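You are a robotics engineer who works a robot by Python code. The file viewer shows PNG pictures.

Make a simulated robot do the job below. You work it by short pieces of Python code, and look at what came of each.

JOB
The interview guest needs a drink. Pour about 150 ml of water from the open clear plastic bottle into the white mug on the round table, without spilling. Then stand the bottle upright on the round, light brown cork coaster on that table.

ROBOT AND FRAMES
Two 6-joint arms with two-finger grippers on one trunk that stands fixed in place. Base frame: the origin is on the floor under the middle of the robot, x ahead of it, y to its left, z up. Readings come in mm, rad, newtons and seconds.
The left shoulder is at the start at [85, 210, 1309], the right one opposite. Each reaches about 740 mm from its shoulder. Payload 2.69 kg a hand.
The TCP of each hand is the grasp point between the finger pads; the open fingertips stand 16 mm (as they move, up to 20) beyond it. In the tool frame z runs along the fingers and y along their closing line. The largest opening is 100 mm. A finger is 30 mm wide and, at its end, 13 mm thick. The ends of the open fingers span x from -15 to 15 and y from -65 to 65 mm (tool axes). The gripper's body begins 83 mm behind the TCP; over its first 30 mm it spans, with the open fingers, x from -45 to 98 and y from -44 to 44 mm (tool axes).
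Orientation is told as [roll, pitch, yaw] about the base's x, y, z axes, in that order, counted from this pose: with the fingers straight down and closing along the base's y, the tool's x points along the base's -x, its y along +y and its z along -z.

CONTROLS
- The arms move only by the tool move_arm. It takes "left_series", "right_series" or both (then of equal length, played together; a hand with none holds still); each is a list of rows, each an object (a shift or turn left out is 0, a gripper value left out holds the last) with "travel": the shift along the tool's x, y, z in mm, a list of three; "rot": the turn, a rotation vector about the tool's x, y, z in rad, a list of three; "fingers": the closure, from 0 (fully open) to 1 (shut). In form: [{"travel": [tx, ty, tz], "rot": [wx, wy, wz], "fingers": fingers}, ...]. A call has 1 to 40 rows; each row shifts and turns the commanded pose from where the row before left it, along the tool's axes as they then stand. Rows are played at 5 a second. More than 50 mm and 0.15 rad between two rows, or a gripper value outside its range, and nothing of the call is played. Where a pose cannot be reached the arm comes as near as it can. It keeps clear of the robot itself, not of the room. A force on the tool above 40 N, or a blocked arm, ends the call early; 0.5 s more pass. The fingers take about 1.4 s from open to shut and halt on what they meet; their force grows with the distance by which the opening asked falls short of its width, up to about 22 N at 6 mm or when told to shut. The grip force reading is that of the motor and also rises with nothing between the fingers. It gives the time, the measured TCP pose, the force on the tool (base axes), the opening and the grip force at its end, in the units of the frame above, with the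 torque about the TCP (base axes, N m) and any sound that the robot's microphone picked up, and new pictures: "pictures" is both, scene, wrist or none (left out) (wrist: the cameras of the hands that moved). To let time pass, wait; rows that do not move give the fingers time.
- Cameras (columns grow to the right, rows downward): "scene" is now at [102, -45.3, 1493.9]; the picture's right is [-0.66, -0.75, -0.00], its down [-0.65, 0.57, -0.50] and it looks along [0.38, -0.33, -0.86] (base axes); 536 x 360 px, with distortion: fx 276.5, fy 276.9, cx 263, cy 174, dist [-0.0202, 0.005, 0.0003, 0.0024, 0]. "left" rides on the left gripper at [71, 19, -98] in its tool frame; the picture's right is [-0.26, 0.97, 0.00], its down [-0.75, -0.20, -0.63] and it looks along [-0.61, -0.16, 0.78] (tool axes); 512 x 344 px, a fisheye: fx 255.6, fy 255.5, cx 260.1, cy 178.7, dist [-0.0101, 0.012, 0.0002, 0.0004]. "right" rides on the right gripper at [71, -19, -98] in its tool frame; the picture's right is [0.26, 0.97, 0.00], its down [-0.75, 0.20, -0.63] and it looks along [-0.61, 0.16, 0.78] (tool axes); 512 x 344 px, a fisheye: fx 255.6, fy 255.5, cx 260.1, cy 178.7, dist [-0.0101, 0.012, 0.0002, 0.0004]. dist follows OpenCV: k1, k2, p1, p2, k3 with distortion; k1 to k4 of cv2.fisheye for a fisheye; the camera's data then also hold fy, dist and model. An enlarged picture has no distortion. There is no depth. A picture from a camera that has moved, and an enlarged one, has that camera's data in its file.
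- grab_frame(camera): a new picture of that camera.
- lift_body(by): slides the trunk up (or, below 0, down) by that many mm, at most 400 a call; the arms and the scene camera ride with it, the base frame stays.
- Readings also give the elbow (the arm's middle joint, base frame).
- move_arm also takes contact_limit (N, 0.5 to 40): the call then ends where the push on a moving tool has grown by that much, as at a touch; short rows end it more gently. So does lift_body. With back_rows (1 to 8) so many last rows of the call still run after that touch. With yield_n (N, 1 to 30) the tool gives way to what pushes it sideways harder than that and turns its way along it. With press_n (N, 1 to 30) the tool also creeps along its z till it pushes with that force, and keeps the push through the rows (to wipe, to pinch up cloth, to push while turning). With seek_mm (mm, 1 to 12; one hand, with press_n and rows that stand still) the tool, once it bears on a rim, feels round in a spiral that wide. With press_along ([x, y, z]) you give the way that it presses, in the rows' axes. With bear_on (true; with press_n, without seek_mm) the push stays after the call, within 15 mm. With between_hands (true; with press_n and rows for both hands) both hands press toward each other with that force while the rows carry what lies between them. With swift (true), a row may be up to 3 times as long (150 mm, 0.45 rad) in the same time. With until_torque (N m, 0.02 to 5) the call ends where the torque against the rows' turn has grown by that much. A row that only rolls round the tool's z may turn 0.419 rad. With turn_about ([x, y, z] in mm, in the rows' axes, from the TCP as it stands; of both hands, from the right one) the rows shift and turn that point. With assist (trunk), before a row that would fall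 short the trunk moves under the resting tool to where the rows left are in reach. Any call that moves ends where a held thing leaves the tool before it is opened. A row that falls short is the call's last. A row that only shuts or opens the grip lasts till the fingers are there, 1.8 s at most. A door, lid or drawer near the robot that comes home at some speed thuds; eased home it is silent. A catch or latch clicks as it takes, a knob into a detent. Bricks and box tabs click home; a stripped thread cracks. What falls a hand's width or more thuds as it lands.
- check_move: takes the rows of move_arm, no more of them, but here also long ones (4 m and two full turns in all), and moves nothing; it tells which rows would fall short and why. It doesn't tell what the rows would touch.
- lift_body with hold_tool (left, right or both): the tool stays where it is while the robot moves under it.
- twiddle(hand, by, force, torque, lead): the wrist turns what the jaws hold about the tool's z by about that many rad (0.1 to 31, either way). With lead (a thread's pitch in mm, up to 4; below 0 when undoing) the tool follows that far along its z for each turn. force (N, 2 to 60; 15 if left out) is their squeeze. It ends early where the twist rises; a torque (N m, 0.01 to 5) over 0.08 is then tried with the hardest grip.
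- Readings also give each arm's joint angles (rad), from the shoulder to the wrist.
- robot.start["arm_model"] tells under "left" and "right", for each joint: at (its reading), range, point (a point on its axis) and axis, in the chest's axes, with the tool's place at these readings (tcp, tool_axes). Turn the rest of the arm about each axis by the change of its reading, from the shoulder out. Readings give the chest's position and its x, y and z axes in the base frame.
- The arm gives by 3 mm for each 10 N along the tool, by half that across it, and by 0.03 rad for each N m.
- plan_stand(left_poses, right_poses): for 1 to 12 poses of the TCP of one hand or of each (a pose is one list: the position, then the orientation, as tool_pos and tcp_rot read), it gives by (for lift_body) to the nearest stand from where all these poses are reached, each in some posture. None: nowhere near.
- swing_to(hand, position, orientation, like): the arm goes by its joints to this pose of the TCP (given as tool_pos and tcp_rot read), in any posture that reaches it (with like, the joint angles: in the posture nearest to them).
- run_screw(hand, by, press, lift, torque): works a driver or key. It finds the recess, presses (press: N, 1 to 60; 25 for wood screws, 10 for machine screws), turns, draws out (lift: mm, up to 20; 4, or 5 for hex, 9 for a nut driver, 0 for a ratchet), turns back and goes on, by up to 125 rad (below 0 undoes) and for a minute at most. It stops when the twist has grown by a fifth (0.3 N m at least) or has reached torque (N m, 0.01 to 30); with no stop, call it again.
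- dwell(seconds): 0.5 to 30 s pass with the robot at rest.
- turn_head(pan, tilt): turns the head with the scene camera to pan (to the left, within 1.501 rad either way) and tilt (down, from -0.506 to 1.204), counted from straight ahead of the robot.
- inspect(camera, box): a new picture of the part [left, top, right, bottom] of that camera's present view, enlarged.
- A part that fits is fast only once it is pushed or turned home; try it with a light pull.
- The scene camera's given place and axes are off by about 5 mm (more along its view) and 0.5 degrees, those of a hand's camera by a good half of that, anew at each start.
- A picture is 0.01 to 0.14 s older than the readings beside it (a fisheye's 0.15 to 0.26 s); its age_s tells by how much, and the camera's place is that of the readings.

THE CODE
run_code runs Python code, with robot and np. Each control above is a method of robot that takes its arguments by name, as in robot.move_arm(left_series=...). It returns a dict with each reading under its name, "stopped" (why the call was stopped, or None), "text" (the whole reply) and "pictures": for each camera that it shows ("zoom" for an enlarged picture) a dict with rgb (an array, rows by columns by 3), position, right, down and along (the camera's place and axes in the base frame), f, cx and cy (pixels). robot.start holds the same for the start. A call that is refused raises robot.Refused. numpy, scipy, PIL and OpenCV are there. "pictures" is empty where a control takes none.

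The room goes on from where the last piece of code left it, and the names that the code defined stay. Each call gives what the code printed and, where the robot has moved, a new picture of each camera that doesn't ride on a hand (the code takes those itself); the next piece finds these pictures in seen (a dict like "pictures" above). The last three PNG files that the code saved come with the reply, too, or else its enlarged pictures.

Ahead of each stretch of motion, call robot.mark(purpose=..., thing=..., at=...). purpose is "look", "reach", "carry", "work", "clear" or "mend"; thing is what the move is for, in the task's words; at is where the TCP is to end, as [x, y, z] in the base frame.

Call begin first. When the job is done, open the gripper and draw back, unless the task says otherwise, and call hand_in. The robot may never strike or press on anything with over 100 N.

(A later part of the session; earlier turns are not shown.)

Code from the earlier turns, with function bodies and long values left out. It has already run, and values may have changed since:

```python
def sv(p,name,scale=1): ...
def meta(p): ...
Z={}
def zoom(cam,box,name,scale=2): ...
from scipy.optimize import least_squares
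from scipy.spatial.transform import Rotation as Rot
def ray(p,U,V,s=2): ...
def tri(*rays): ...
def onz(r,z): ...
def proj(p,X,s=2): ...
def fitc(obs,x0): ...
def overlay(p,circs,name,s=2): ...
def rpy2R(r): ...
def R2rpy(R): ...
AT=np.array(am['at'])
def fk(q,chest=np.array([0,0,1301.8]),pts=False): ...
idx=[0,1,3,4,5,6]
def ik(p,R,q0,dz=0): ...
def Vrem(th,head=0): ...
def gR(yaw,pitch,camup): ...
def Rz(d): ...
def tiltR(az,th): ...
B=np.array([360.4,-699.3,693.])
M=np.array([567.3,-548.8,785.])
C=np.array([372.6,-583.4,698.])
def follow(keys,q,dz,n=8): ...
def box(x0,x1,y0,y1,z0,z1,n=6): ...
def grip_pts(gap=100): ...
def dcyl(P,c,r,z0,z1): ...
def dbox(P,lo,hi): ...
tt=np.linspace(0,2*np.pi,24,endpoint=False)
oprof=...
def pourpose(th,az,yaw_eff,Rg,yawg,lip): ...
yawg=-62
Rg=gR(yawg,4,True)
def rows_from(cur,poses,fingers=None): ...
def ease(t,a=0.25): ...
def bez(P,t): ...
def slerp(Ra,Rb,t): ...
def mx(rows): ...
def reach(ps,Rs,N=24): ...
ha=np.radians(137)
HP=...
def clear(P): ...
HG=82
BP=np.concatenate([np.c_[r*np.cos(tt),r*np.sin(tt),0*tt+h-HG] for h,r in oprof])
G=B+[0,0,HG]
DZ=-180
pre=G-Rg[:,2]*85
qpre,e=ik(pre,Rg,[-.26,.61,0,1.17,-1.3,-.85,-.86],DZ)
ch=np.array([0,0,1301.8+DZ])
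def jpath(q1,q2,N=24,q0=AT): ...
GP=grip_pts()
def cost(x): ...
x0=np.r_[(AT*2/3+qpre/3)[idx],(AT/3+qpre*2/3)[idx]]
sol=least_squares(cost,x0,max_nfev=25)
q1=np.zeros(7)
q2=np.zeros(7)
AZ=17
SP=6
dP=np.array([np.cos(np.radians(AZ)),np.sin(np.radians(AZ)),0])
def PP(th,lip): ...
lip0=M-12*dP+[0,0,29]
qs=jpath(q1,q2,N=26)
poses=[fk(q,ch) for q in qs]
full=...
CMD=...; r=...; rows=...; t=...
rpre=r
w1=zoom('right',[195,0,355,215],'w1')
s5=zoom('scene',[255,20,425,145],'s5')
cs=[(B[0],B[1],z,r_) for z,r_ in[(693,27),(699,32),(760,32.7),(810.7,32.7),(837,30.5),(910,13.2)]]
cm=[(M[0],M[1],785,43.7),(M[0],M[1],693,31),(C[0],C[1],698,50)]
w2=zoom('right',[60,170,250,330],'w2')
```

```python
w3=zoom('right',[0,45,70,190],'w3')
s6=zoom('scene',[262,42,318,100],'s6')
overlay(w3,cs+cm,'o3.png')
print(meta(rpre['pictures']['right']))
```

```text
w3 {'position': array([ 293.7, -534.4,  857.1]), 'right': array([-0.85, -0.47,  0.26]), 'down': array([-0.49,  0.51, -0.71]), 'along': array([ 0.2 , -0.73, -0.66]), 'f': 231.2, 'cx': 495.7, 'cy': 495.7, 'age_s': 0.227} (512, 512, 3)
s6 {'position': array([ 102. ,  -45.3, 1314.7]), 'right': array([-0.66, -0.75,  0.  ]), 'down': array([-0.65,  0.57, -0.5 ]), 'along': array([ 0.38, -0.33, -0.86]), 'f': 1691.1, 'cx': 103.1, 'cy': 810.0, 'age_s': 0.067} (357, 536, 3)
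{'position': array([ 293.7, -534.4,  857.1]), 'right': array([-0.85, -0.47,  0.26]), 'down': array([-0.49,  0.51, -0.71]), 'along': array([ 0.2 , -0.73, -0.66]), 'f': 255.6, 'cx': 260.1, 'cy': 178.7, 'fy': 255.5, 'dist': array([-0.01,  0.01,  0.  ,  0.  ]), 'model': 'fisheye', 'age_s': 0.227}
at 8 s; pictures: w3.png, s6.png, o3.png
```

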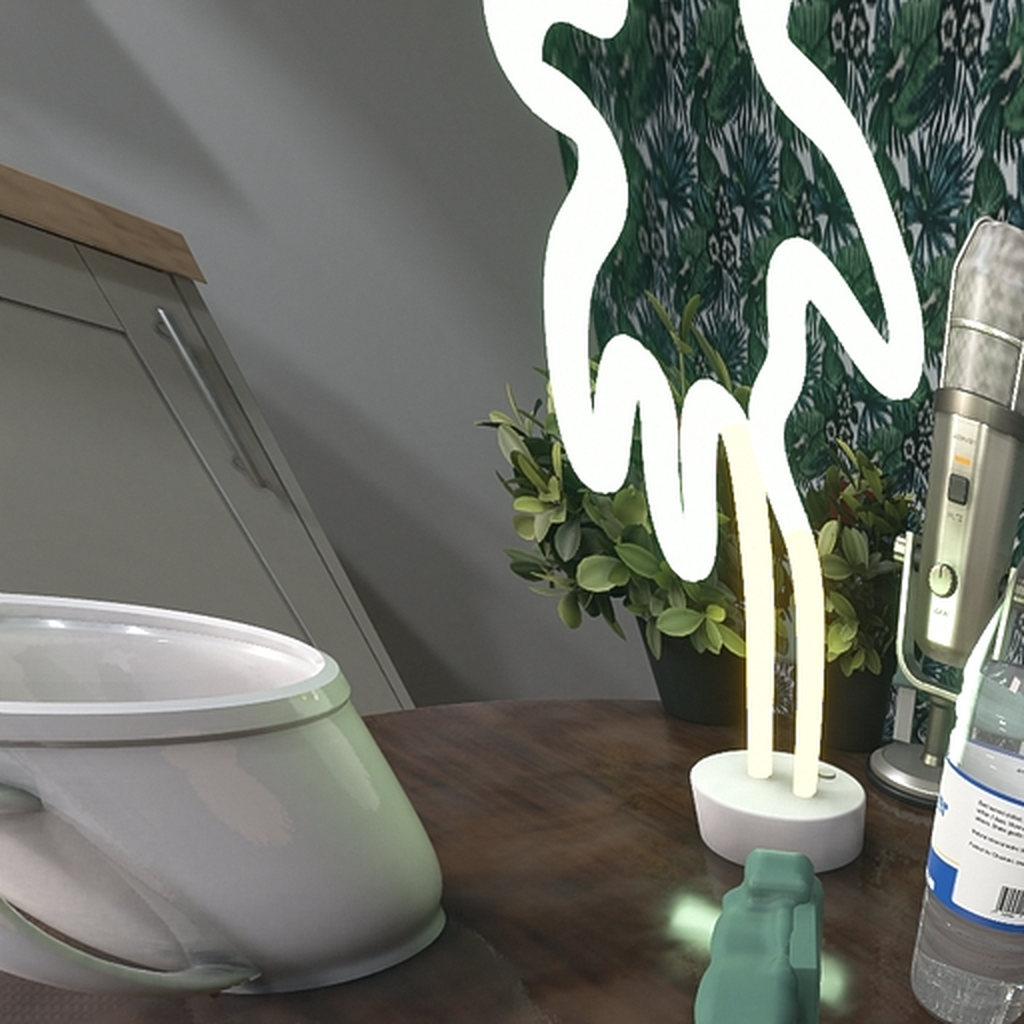

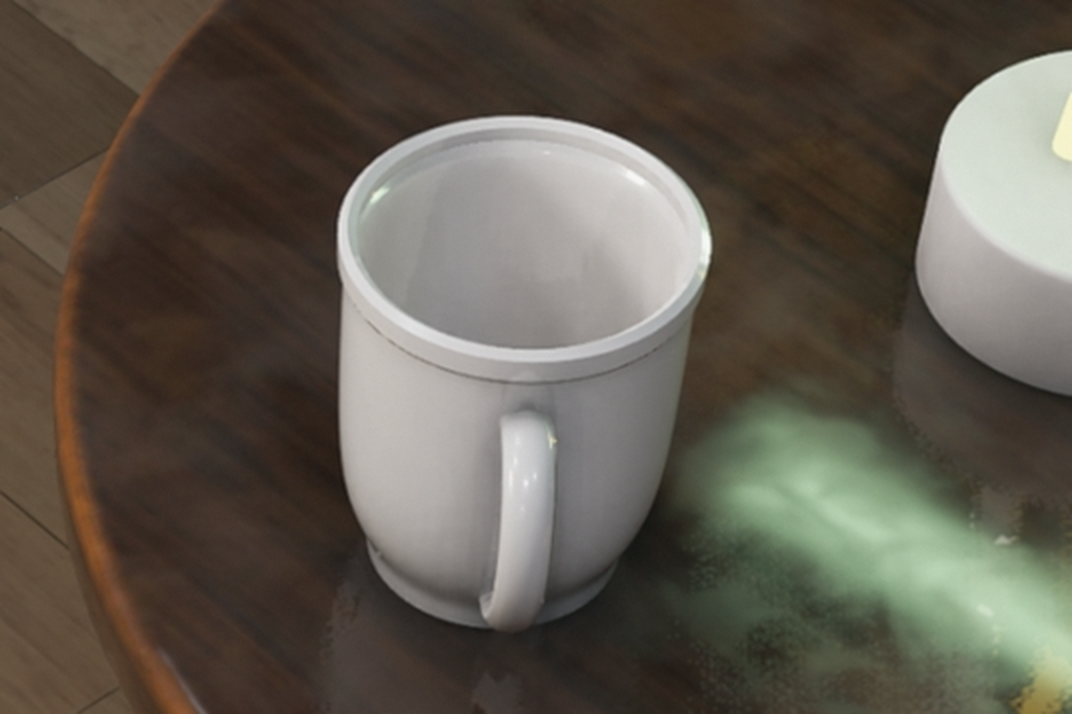

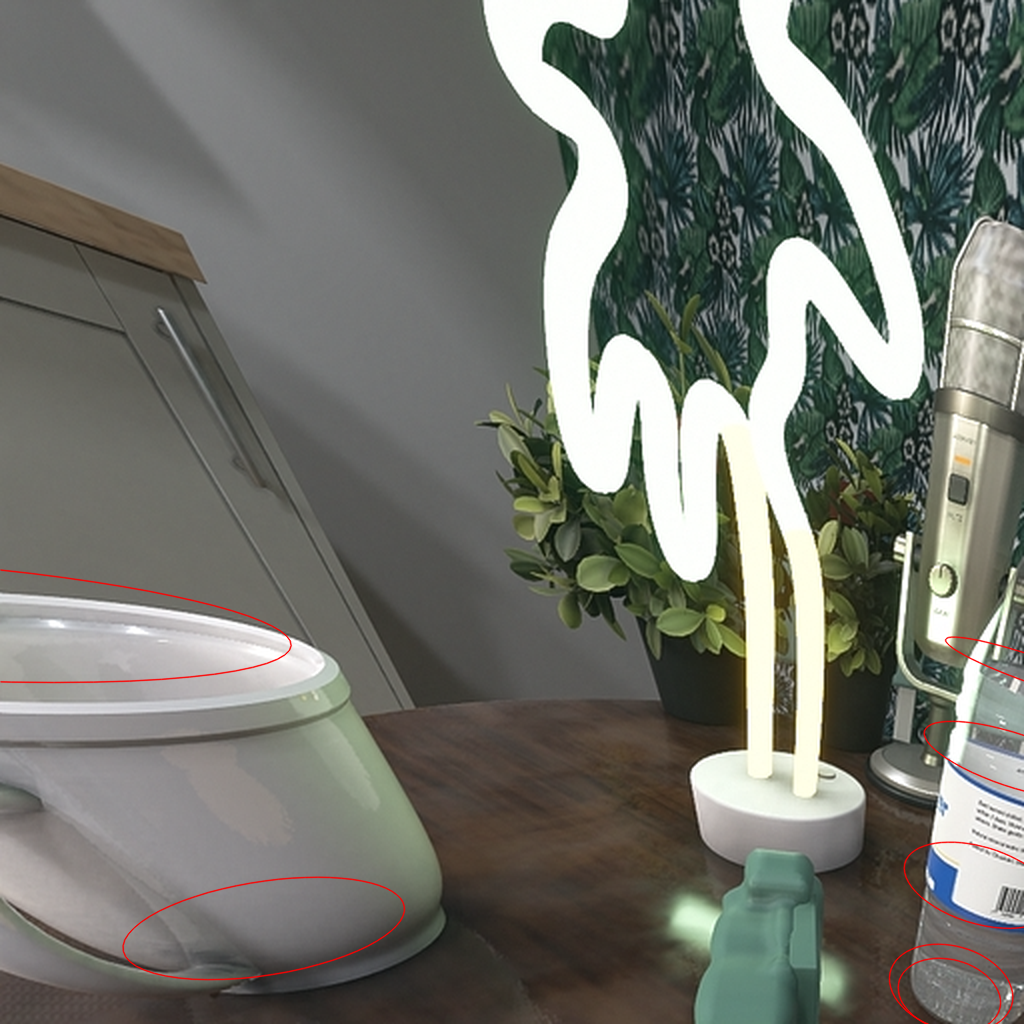

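```python
def adj(p,e):
    Rc=np.c_[p['right'],p['down'],p['along']];U_,_,Vt=np.linalg.svd(Rc);Rc=U_@Vt
    Rn=Rc@Rot.from_rotvec(e[3:]).as_matrix();q=dict(p)
    q.update(position=np.array(p['position'])+Rc@e[:3],right=Rn[:,0],down=Rn[:,1],along=Rn[:,2]);return q
CO={'coaster':{'s1':[(187,548),(292,465),(418,570),(314,653)],'r1':[(579,312),(742,173),(875,290),(712,437)],'s5':[(444,530),(520,469),(490,603)],'w2':[(297,500),(330,380),(440,275),(740,203),(850,255),(922,400),(890,545),(810,635),(340,645)]},
 'mug':{'s2':[(315,290),(430,208),(558,298),(440,387)],'r1':[(549,890),(670,808),(779,878),(658,957)],'s6':[(338,235),(520,116),(711,245),(525,364)],'w3':[(0,594),(200,610),(339,668),(200,707),(0,714)]},
 'mouth':{'s3':[(565,92),(612,60),(665,100),(620,132)],'r2':[(332,870),(465,772),(603,875),(470,982)],'s5':[(833,80),(865,62),(897,85)]},
 'water':{'s3':[(424,270),(520,209),(632,295),(545,358)],'r2':[(250,430),(520,207),(802,440),(610,655)],'w1':[(410,200),(480,243),(600,290),(700,310),(750,305)]},
 'ltop':{'s3':[(392,345),(430,400),(520,430),(590,408)],'r2':[(275,200),(400,85),(550,62),(700,110),(815,260)],'w1':[(342,385),(450,453),(600,495),(690,492)]},
 'lbot':{'s3':[(352,450),(400,512),(470,535),(540,512)],'r1':[(300,208),(385,181),(450,200)],'w1':[(300,662),(400,728),(520,752),(590,728)]}}
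PO={'stem':{'s2':(870,236),'r1':(190,590),'s5':(547,219),'w3':(804,793),'w1':(38,458)},'btn':{'r1':(100,602),'w1':(85,416),'w3':(826,774)},
 'bc1':{'w1':(456,654),'s3':(434,487),'s5':(733,371)},'bc2':{'w1':(563,668),'s3':(502,497),'s5':(776,375)}}
ppre=np.array(rpre['right_tool_pos']);Rpre=rpy2R(rpre['right_tcp_rot'])
tt2=np.linspace(0,2*np.pi,361)
def cdist(p,c,pts):
    X=np.c_[c[0]+c[3]*np.cos(tt2),c[1]+c[3]*np.sin(tt2),0*tt2+c[2]];uv=proj(p,X);out=[]
    for P in np.array(pts,float):
        i=np.argmin(((uv[:-1]-P)**2).sum(1));t=uv[i+1]-uv[(i-1)%360];t/=np.linalg.norm(t)
        out.append(t[0]*(P-uv[i])[1]-t[1]*(P-uv[i])[0])
    return np.array(out)
def unpack(x):
    es,eh=x[:6],x[6:12];c={'coaster':x[12:16],'mug':x[16:20]};b=x[20:22]
    c['mouth']=np.r_[b,x[22:24]];c['water']=np.r_[b,x[24:26]];c['ltop']=np.r_[b,x[26:28]];c['lbot']=np.r_[b,x[28],x[27]]
    P={k:x[29+3*i:32+3*i] for i,k in enumerate(PO)};ev=x[41:].reshape(-1,6)
    V={}
    for k,p in Z.items():
        V[k]=adj(p,es if k[0]=='s' else eh)
        g={'r':0,'w':1}.get(k[0],2 if k in('s1','s2','s3','s4') else 3);V[k]=adj(V[k],ev[g])
    return es,eh,c,P,V,ev
def resb(x,v=False):
    es,eh,c,P,V,ev=unpack(x);out=list(es/[4,4,6,.007,.007,.007])+list(eh/[2.2,2.2,3,.004,.004,.004])+list((ev/[.7,.7,.7,.002,.002,.002]).ravel())
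    for k,o in CO.items():
        for n,pts in o.items():
            d=cdist(V[n],c[k],pts);out+=list(d/2.5)
            if v:print(k,n,d)
    for k,o in PO.items():
        for n,pt in o.items():
            d=proj(V[n],P[k])[0]-pt;out+=list(d/3.5)
            if v:print(k,n,d)
    for y,pt in[(-57,(593,367)),(57,(858,434))]:
        d=proj(V['s5'],ppre+Rpre@[7,y,15])[0]-pt;out+=list(d/6)
        if v:print('tip',d)
    return out
x0=np.r_[np.zeros(12),372,-583,695,50,567,-549,783,43,356,-700,906,13,834,30,807,33,757,515,-744,725,520,-770,725,350,-668,770,335,-675,770,np.zeros(24)]
sb=least_squares(resb,x0,loss='soft_l1',x_scale='jac');es,eh,cc,Pp_,V,ev=unpack(sb.x);resb(sb.x,True)
print('es',es[:3],np.degrees(es[3:]),'eh',eh[:3],np.degrees(eh[3:]));print(ev[:,:3],np.degrees(ev[:,3:]));print(cc,Pp_)
cov=np.linalg.inv(sb.jac.T@sb.jac);print(np.sqrt(np.diag(cov))[12:29])
```

```text
coaster s1 [ 2.9   0.77 -1.09 -0.07]
coaster r1 [-0.76 -2.54  0.51  2.  ]
coaster s5 [-0.4   0.06  3.39]
coaster w2 [-3.12  3.27 -4.3   1.44  0.94 -2.14  2.96  0.13 -0.15]
mug s2 [ 0.28 -0.37  0.86 -0.28]
mug r1 [ 0.1  -0.53 -1.31 -0.5 ]
mug s6 [-0.08  0.96  0.46  0.44]
mug w3 [-0.92  4.9  -1.55 -0.49  4.03]
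mouth s3 [3.   1.24 2.45 4.57]
mouth r2 [-1.8  -0.06 -2.    0.88]
mouth s5 [ 2.15 -0.18  0.55]
water s3 [ 2.45  0.48  0.23 -2.11]
water r2 [ 0.92 -0.43  6.24 -2.53]
water w1 [-5.13 -0.01  2.79 -1.01 -3.2 ]
ltop s3 [-0.68  0.63  0.85  0.1 ]
ltop r2 [-1.34  0.41 -0.07  0.98 -3.44]
ltop w1 [ 1.95 -0.49 -1.76  0.57]
lbot s3 [-4.84 -3.16  0.71  1.12]
lbot r1 [ 2.64 -0.39  0.96]
lbot w1 [ 2.51 -1.84  0.42  1.5 ]
stem s2 [ 1.51 -3.64]
stem r1 [0.76 0.69]
stem s5 [0.19 1.84]
stem w3 [0.44 1.1 ]
stem w1 [-0.68  0.66]
btn r1 [-0.04 -0.24]
btn w1 [-0.48 -0.08]
btn w3 [ 0.75 -0.1 ]
bc1 w1 [-0.46 -0.1 ]
bc1 s3 [1.05 0.8 ]
bc1 s5 [-0.42 -0.78]
bc2 w1 [0.48 0.24]
bc2 s3 [-0.12 -0.7 ]
bc2 s5 [-0.97  0.23]
tip [13.18  9.14]
tip [-9.08  5.9 ]
es [ 2.62 -0.11  1.7 ] [-0.17  0.16 -0.16] eh [-4.86 -2.31 -3.88] [-0.13  0.05  0.27]
[[ 0.01 -0.28 -0.03]
 [-0.22  0.1  -0.1 ]
 [ 0.05 -0.08 -0.02]
 [ 0.02  0.08  0.05]] [[ 0.05  0.03 -0.07]
 [-0.09 -0.02  0.22]
 [ 0.04  0.02 -0.02]
 [-0.06 -0.    0.01]]
{'coaster': array([ 369.63, -587.48,  698.82,   50.33]), 'mug': array([ 565.03, -551.8 ,  785.01,   43.89]), 'mouth': array([ 359.  , -704.  ,  908.32,   12.82]), 'water': array([ 359.  , -704.  ,  834.67,   29.98]), 'ltop': array([ 359.  , -704.  ,  808.54,   33.52]), 'lbot': array([ 359.  , -704.  ,  759.07,   33.52])} {'stem': array([ 513.77, -747.19,  728.18]), 'btn': array([ 525.13, -778.64,  730.83]), 'bc1': array([ 346.42, -671.44,  778.21]), 'bc2': array([ 330.96, -684.71,  777.87])}
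[3.37 1.89 4.   0.45 4.13 1.93 3.78 0.36 3.34 2.01 3.22 0.17 3.37 0.24
 3.48 0.31 3.69]
at 8 s; pictures: none, as the robot has not moved
```

```python
f1=zoom('right',[110,95,200,215],'f1');f2=zoom('right',[325,145,410,245],'f2')
f3=zoom('scene',[335,75,410,130],'f3')
```

```text
f1 {'position': array([ 293.7, -534.4,  857.1]), 'right': array([-0.85, -0.47,  0.26]), 'down': array([-0.49,  0.51, -0.71]), 'along': array([ 0.2 , -0.73, -0.66]), 'f': 927.9, 'cx': 690.8, 'cy': 360.7, 'age_s': 0.227} (512, 512, 3)
f2 {'position': array([ 293.7, -534.4,  857.1]), 'right': array([-0.85, -0.47,  0.26]), 'down': array([-0.49,  0.51, -0.71]), 'along': array([ 0.2 , -0.73, -0.66]), 'f': 1128.5, 'cx': -277.3, 'cy': 169.9, 'age_s': 0.227} (512, 512, 3)
f3 {'position': array([ 102. ,  -45.3, 1314.7]), 'right': array([-0.66, -0.75,  0.  ]), 'down': array([-0.65,  0.57, -0.5 ]), 'along': array([ 0.38, -0.33, -0.86]), 'f': 1782.6, 'cx': -439.6, 'cy': 640.5, 'age_s': 0.067} (357, 536, 3)
at 8 s; pictures: f1.png, f2.png, f3.png
```

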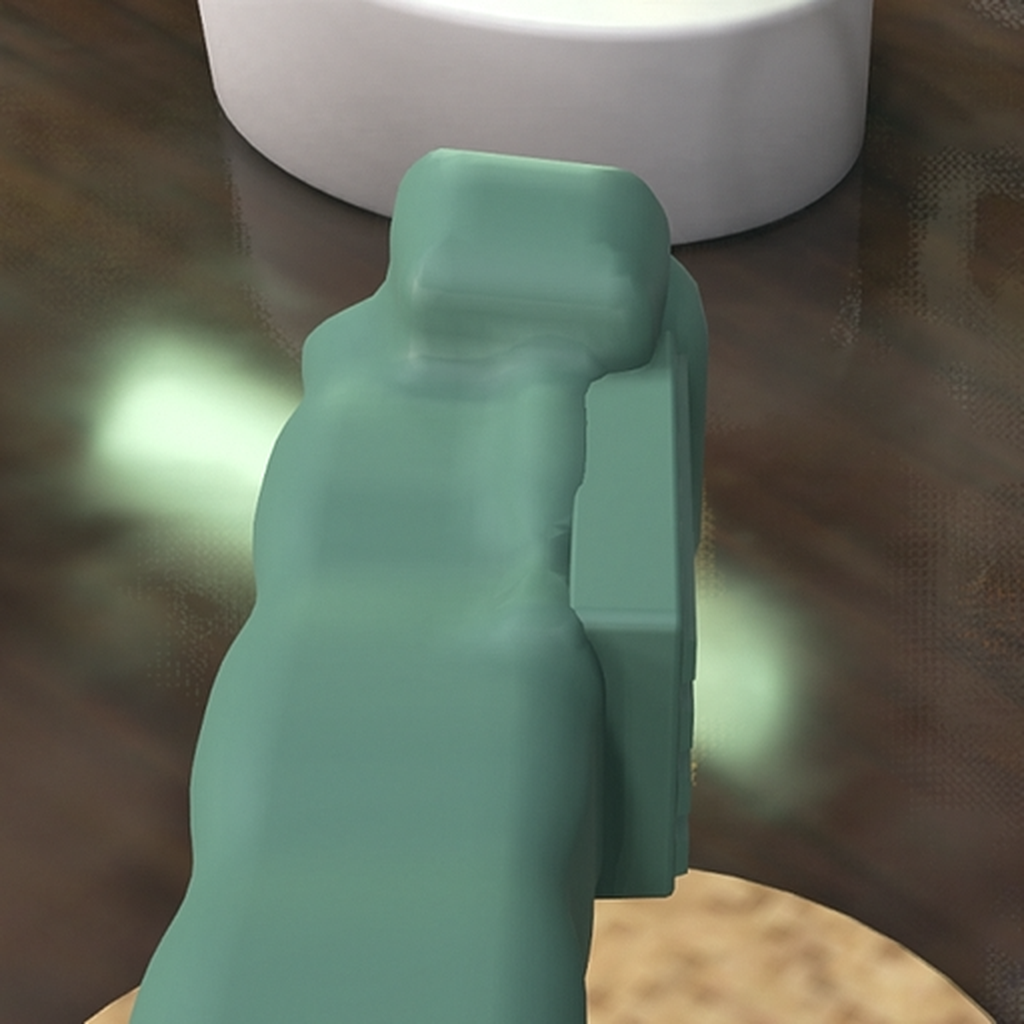

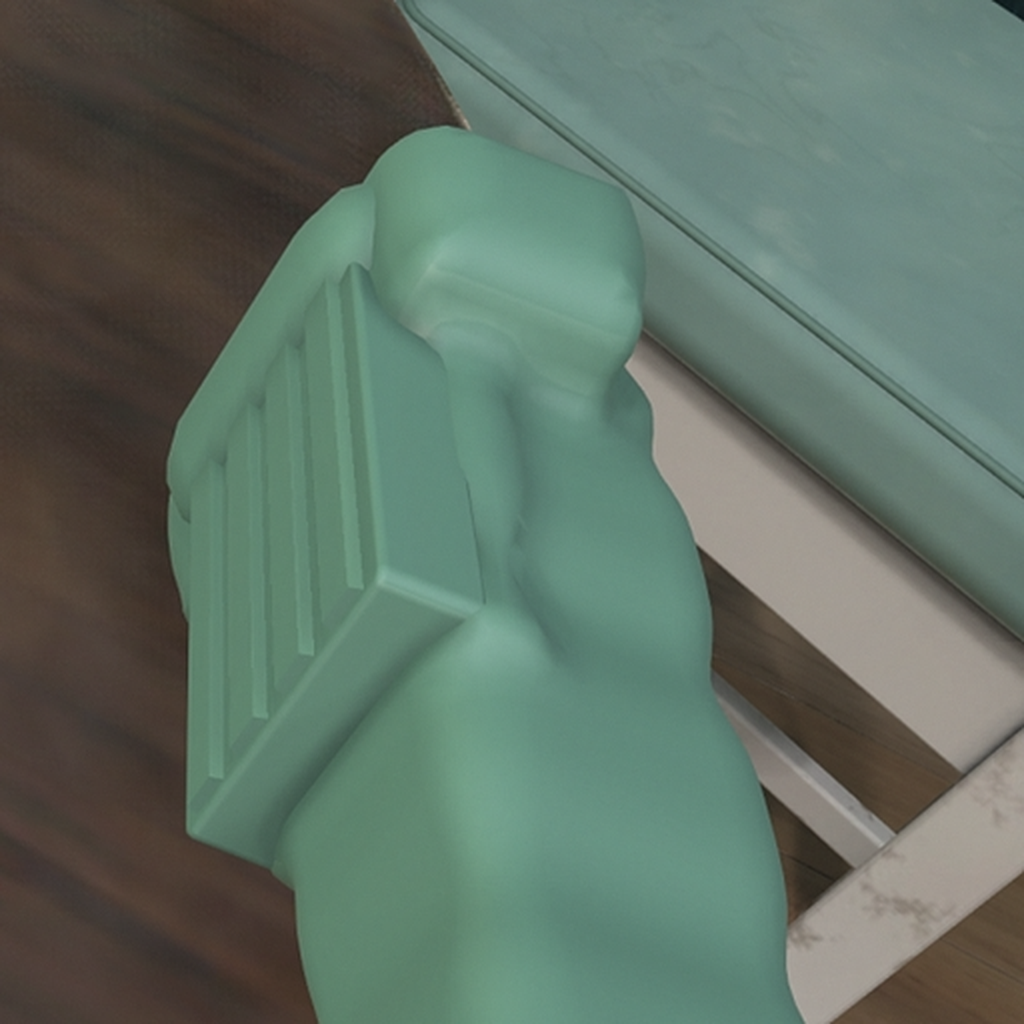

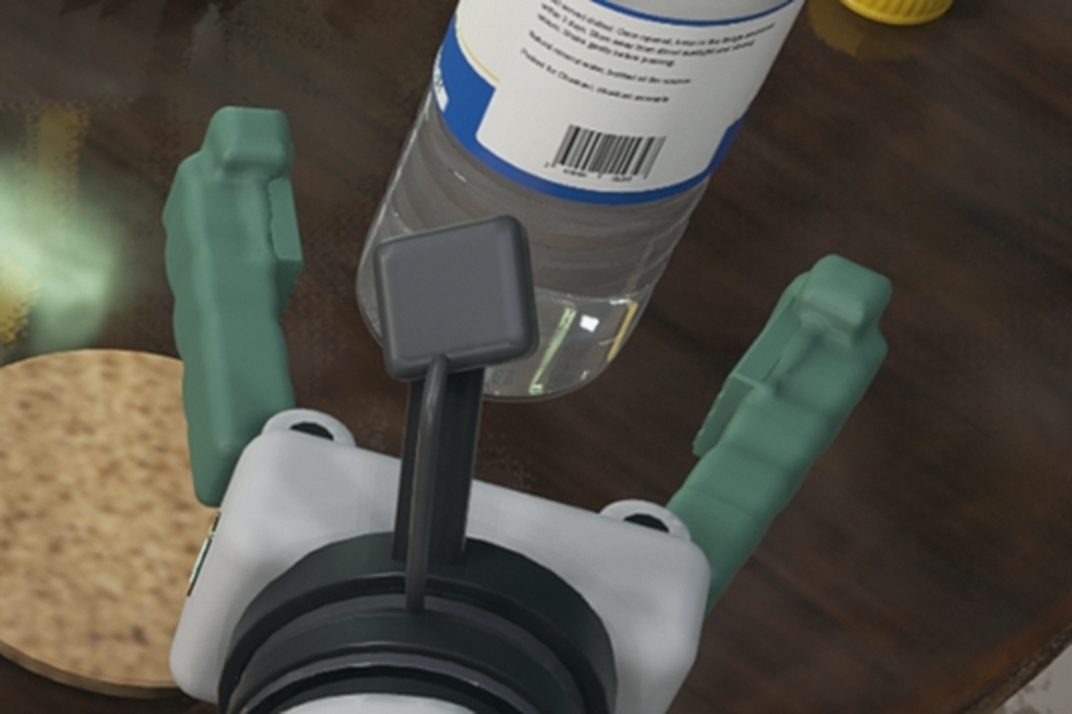

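```python
Z['w4']=Z.pop('f1');Z['w5']=Z.pop('f2');Z['s7']=Z.pop('f3')
def resb2(x,v=False):
    out=resb(x[:-6],v)[:-4];es,eh,c,P,V,ev=unpack(x[:-6]);xp,yp,zp,xt,yt,zt=x[-6:]
    for n,t,pt,sg in[('w4',(xp,-yp,zp),(679,620),5),('w5',(xp,yp,zp),(381,580),5),('w4',(-xp,-yp,zp),(673,894),5),('w5',(-xp,yp,zp),(189,835),5),('s7',(xp,-yp,zp),(301,260),3),('s7',(xp,yp,zp),(729,376),3),
        ('w4',(xt,-yt,zt),(530,160),15),('w5',(xt,yt,zt),(535,155),15),('s7',(xt,-yt,zt),(252,109),5),('s7',(xt,yt,zt),(860,268),5)]:
        d=proj(V[n],ppre+Rpre@np.array(t))[0]-pt;out+=list(d/sg)
        if v:print(n,t,d)
    out+=[(zt-15)/2,(xt-13)/2.5]
    return out
sb2=least_squares(resb2,np.r_[sb.x,10,48,-15,13,60,15],loss='soft_l1',x_scale='jac');es,eh,cc,Pp_,V,ev=unpack(sb2.x[:-6]);resb2(sb2.x,True)
print('es',es[:3],np.degrees(es[3:]),'eh',eh[:3],np.degrees(eh[3:]));print(cc,sb2.x[-6:])
cov=np.linalg.inv(sb2.jac.T@sb2.jac);print(np.sqrt(np.diag(cov))[12:29])
b=cc['mouth'][:2];cs=[(b[0],b[1],z,r_) for z,r_ in[(693,27),(699,32),(759,33.3),(808.5,33.3),(834.7,30.2),(908.3,13)]]
overlay(V['w1'],cs,'o1.png');overlay(V['w3'],[cc['mug'],(cc['mug'][0],cc['mug'][1],693,32)],'o2.png')
```

```text
coaster s1 [ 3.03  0.5  -0.85  0.26]
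coaster r1 [-0.43 -2.66  0.41  2.15]
coaster s5 [-1.15  0.42  2.62]
coaster w2 [-3.31  2.89 -4.67  1.41  0.93 -2.36  2.7  -0.01  0.12]
mug s2 [ 0.86 -0.68  0.6   0.02]
mug r1 [ 0.33 -1.09 -1.27 -0.08]
mug s6 [-0.39  1.15  1.33  0.03]
mug w3 [-1.73  4.46 -2.44 -0.28  4.8 ]
mouth s3 [3.25 1.37 2.15 4.28]
mouth r2 [-2.79 -0.06 -1.15  0.52]
mouth s5 [1.64 0.95 0.75]
water s3 [ 2.22  0.79  0.52 -2.69]
water r2 [ 1.1  -0.88  6.1  -2.56]
water w1 [-4.59  0.32  2.71 -1.6  -3.4 ]
ltop s3 [-1.01  0.2   0.47  0.02]
ltop r2 [-0.98  0.55 -0.06  0.9  -3.7 ]
ltop w1 [ 2.59 -0.03 -1.84 -0.04]
lbot s3 [-5.24 -3.42  0.61  1.37]
lbot r1 [ 3.09 -0.1   1.06]
lbot w1 [ 2.52 -1.74  0.31  1.4 ]
stem s2 [ 1.97 -4.41]
stem r1 [0.88 0.86]
stem s5 [-0.06  1.96]
stem w3 [0.44 1.17]
stem w1 [-0.67  0.81]
btn r1 [0.   0.01]
btn w1 [-0.37  0.03]
btn w3 [ 0.8  -0.05]
bc1 w1 [-0.13 -0.15]
bc1 s3 [1.02 0.28]
bc1 s5 [-1.28  0.02]
bc2 w1 [0.66 0.17]
bc2 s3 [ 0.02 -1.21]
bc2 s5 [-1.73  1.08]
tip [ 8.31 10.18]
tip [-15.     7.94]
w4 (np.float64(10.252436696598943), np.float64(-42.84489104785861), np.float64(-23.59627421122137)) [0.55 3.67]
w5 (np.float64(10.252436696598943), np.float64(42.84489104785861), np.float64(-23.59627421122137)) [-0.51 -3.06]
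w4 (np.float64(-10.252436696598943), np.float64(-42.84489104785861), np.float64(-23.59627421122137)) [-2.12  1.5 ]
w5 (np.float64(-10.252436696598943), np.float64(42.84489104785861), np.float64(-23.59627421122137)) [ 1.64 -0.86]
s7 (np.float64(10.252436696598943), np.float64(-42.84489104785861), np.float64(-23.59627421122137)) [ 2.21 -0.63]
s7 (np.float64(10.252436696598943), np.float64(42.84489104785861), np.float64(-23.59627421122137)) [0.7  0.02]
w4 (np.float64(15.526081295853386), np.float64(-62.4924648065982), np.float64(12.601285942674648)) [0.13 3.44]
w5 (np.float64(15.526081295853386), np.float64(62.4924648065982), np.float64(12.601285942674648)) [-15.61   2.89]
s7 (np.float64(15.526081295853386), np.float64(-62.4924648065982), np.float64(12.601285942674648)) [-0.88 -3.5 ]
s7 (np.float64(15.526081295853386), np.float64(62.4924648065982), np.float64(12.601285942674648)) [2.09 0.33]
es [ 5.49 -0.27 -0.17] [-0.26  0.13 -0.38] eh [-3.29 -2.06 -5.82] [-0.04  0.07  0.16]
{'coaster': array([ 367.23, -587.01,  701.13,   50.17]), 'mug': array([ 562.31, -551.01,  786.66,   43.76]), 'mouth': array([ 357.07, -703.15,  910.4 ,   12.8 ]), 'water': array([ 357.07, -703.15,  836.69,   29.93]), 'ltop': array([ 357.07, -703.15,  810.64,   33.47]), 'lbot': array([ 357.07, -703.15,  761.3 ,   33.47])} [ 10.25  42.84 -23.6   15.53  62.49  12.6 ]
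[0.75 1.23 1.37 0.41 1.34 1.44 1.07 0.33 0.55 0.93 0.97 0.16 0.81 0.23
 0.79 0.3  0.9 ]
at 8 s; pictures: o1.png, o2.png
```

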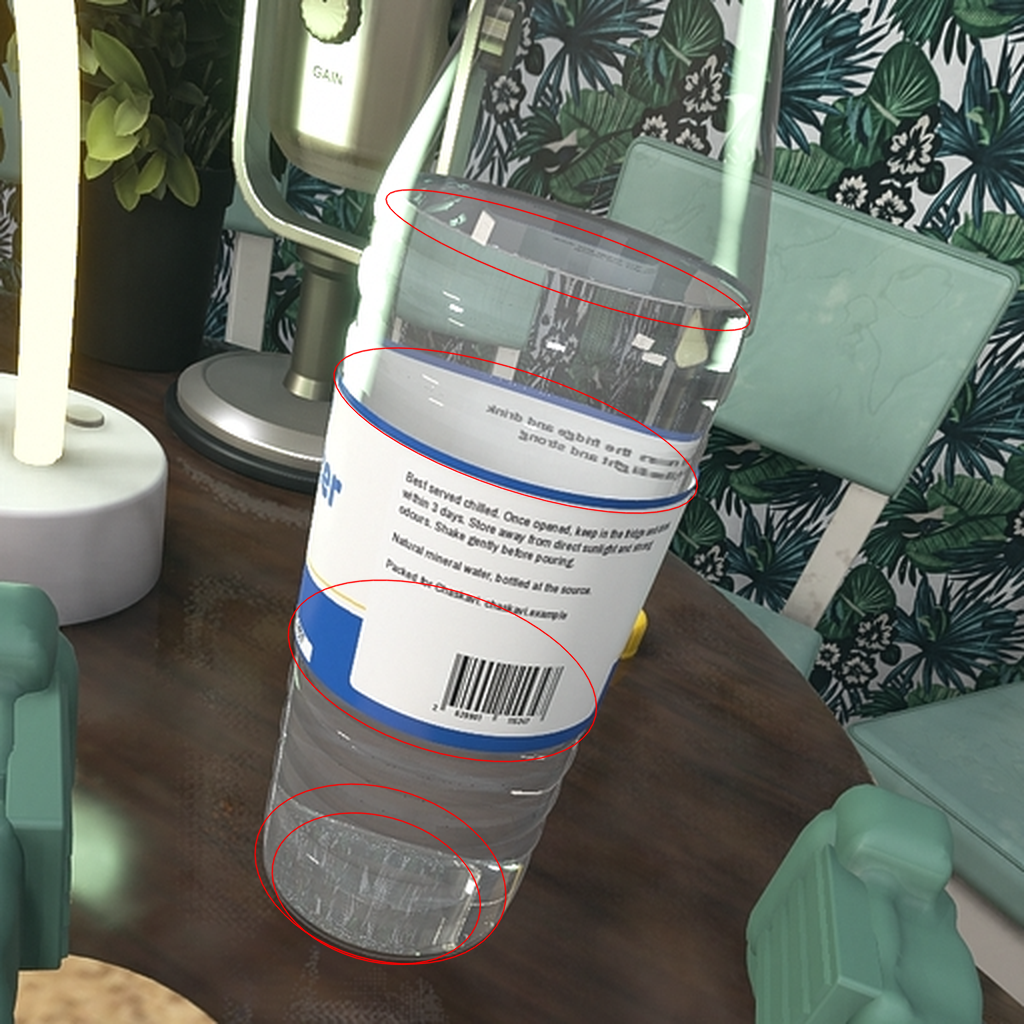

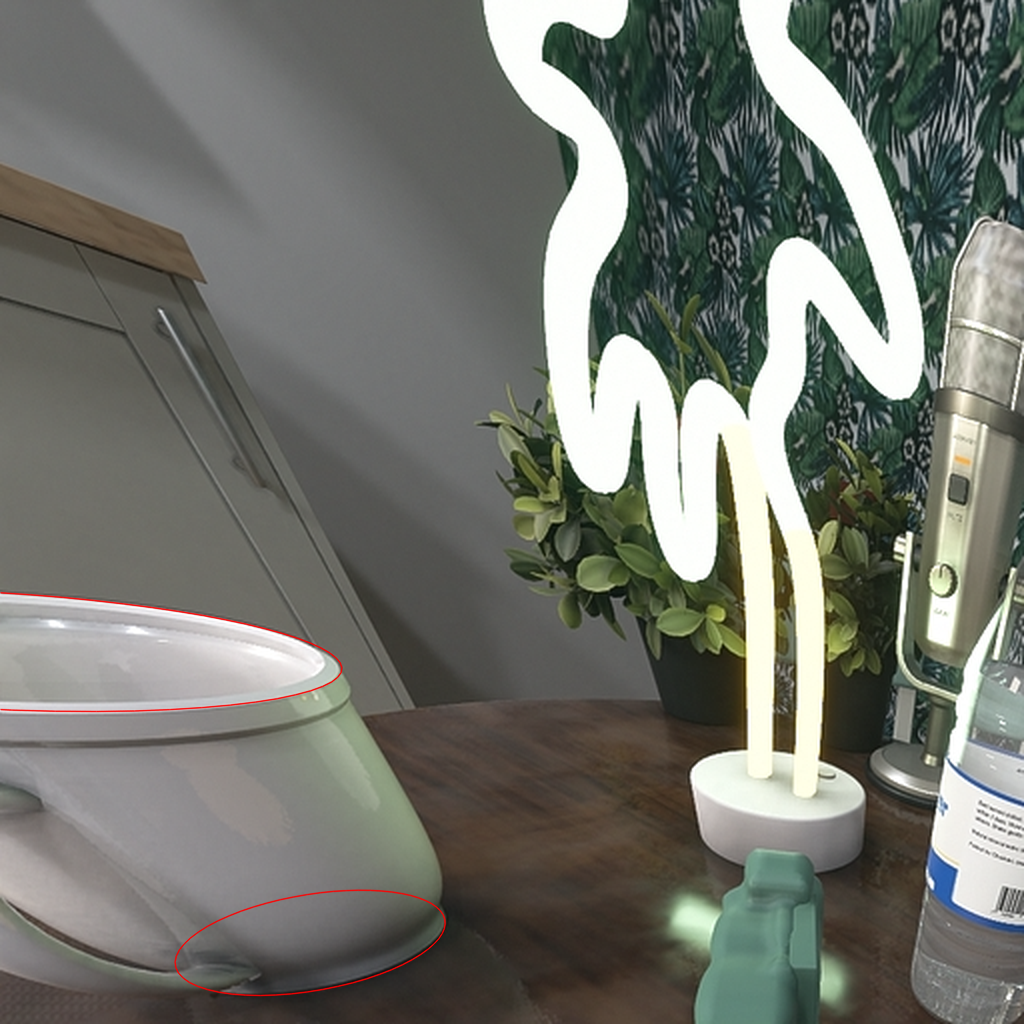

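```python
B=np.array([357.1,-703.2,695.]);M=np.array([562.3,-551.,786.7]);C=np.array([367.2,-587.,701.]);HB=215.4
G=B+[0,0,HG]
hz=np.array([Rg[0,2],Rg[1,2],0]);hz/=np.linalg.norm(hz)
Gt=G+2.5*hz
cur=((CMD[0]+ppre)/2,slerp(CMD[1],Rpre,.5))
N=8;poses=[(bez([cur[0],Gt-45*Rg[:,2],Gt],s),slerp(cur[1],Rg,s)) for s in ease(np.arange(1,N+1)/N,.3)]
rows=rows_from(cur,poses)+[{'fingers':0.5},{},{}]
robot.mark(purpose='reach',thing='open clear plastic bottle',at=Gt.round().tolist())
r=robot.move_arm(right_series=rows,pictures='wrist');CMD=poses[-1]
def show(r):
    print('\n'.join(l for l in r['text'].split('\n') if not l.startswith(('left_t','left_f','left_j','left_e','chest a','head','trunk','left_wrist_t'))))
    R=rpy2R(r['right_tcp_rot']);print('err',np.array(r['right_tool_pos'])-CMD[0],np.degrees(Rot.from_matrix(R@CMD[1].T).as_rotvec()))
show(r);rg=r
sv(r['pictures']['right'],'r.png',2)
g1=zoom('scene',[320,20,425,125],'g1')
```

```text
time: 12.6
left_wrist_force: [-1.1, 0.4, -0.2]
left_mean force: [0.07, -0.25, 0.02]
right_tool_pos: [358.5, -705.3, 777.3]
right_tcp_rot: [-0.03, 1.504, 2.029]
right_wrist_force: [-0.7, 0.5, -0.2]
right_mean force: [-0.8, -0.34, 0.28]
right_wrist_torque: [0.0, 0.02, 0.03]
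right_finger_gap: 58.5
right_finger_force: 21.9
right_joint angles: [-0.01, 0.75, 0.0, 0.672, -1.513, -0.646, -0.506]
right_elbow: [95.1, -408.0, 909.4]
right joints allow a turn about the tool's z of: [3.491, -2.443]
chest position: [-0.0, -0.4, 1123.3]
err [0.23 0.11 0.3 ] [-0.1  -0.18 -0.03]
g1 {'position': array([ 101.7,  -45.2, 1314.7]), 'right': array([-0.66, -0.75, -0.  ]), 'down': array([-0.65,  0.57, -0.5 ]), 'along': array([ 0.38, -0.33, -0.86]), 'f': 930.1, 'cx': -102.1, 'cy': 522.1, 'age_s': 0.083} (357, 536, 3)
at 13 s; pictures: scene, r.png, g1.png
```

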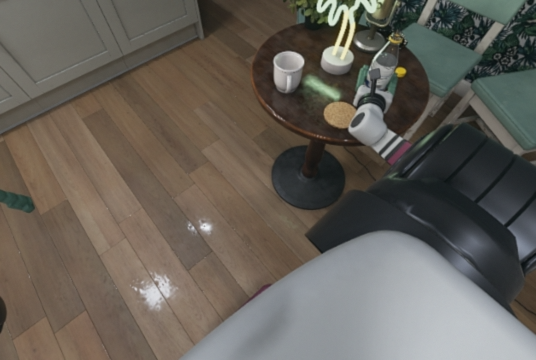

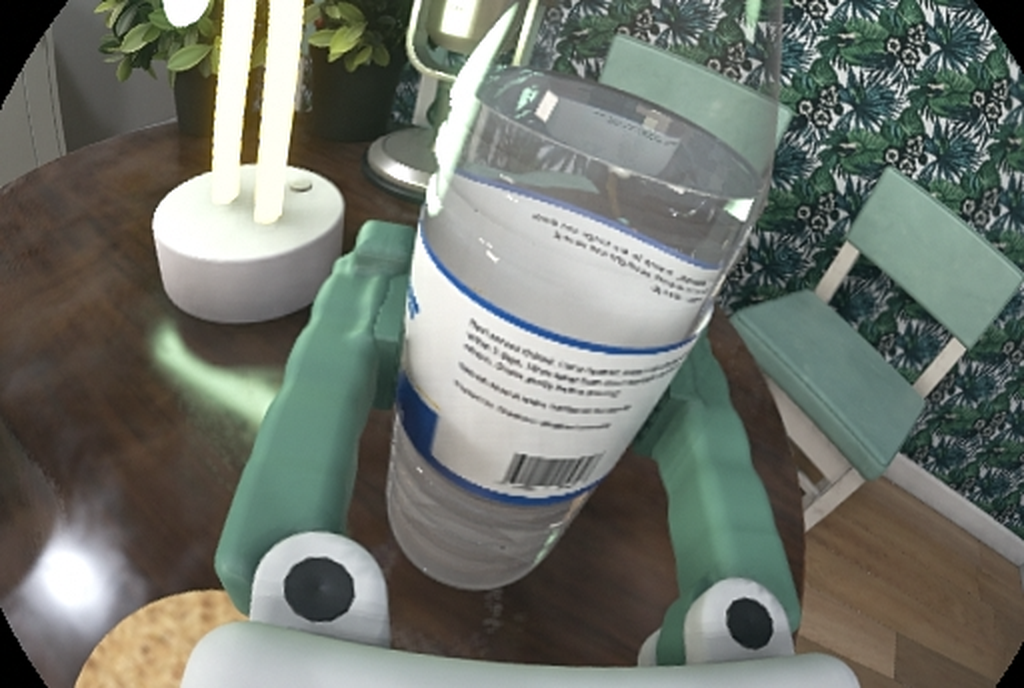

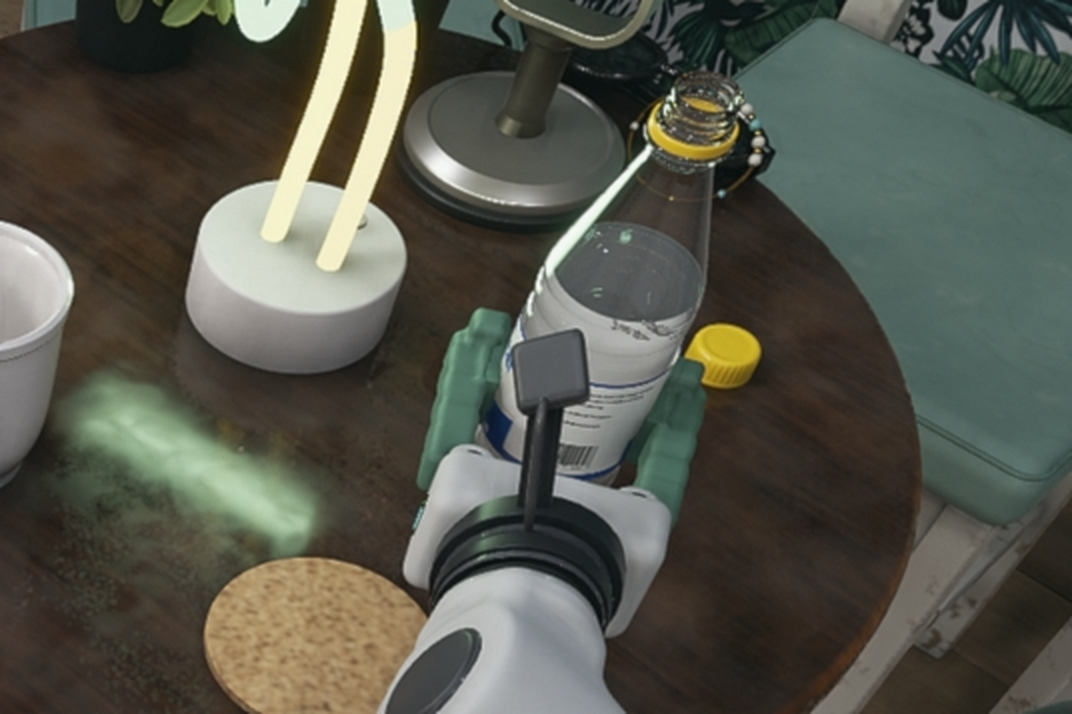

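```python
g2=zoom('right',[180,0,410,300],'g2')
cs=[(B[0],B[1],z,r_) for z,r_ in[(695,27),(701,32),(761.3,33.4),(810.6,33.4),(836.7,30),(910.4,13)]]
overlay(adj(g2,eh),cs,'o1.png');overlay(adj(g1,es),cs+[cc['coaster'],cc['mug']],'o2.png')
```

```text
g2 {'position': array([ 330. , -614.5,  854.3]), 'right': array([-0.85, -0.47,  0.26]), 'down': array([-0.49,  0.51, -0.71]), 'along': array([ 0.2 , -0.72, -0.66]), 'f': 323.2, 'cx': 185.3, 'cy': 320.0, 'age_s': 0.243} (512, 512, 3)
at 13 s; pictures: g2.png, o1.png, o2.png
```

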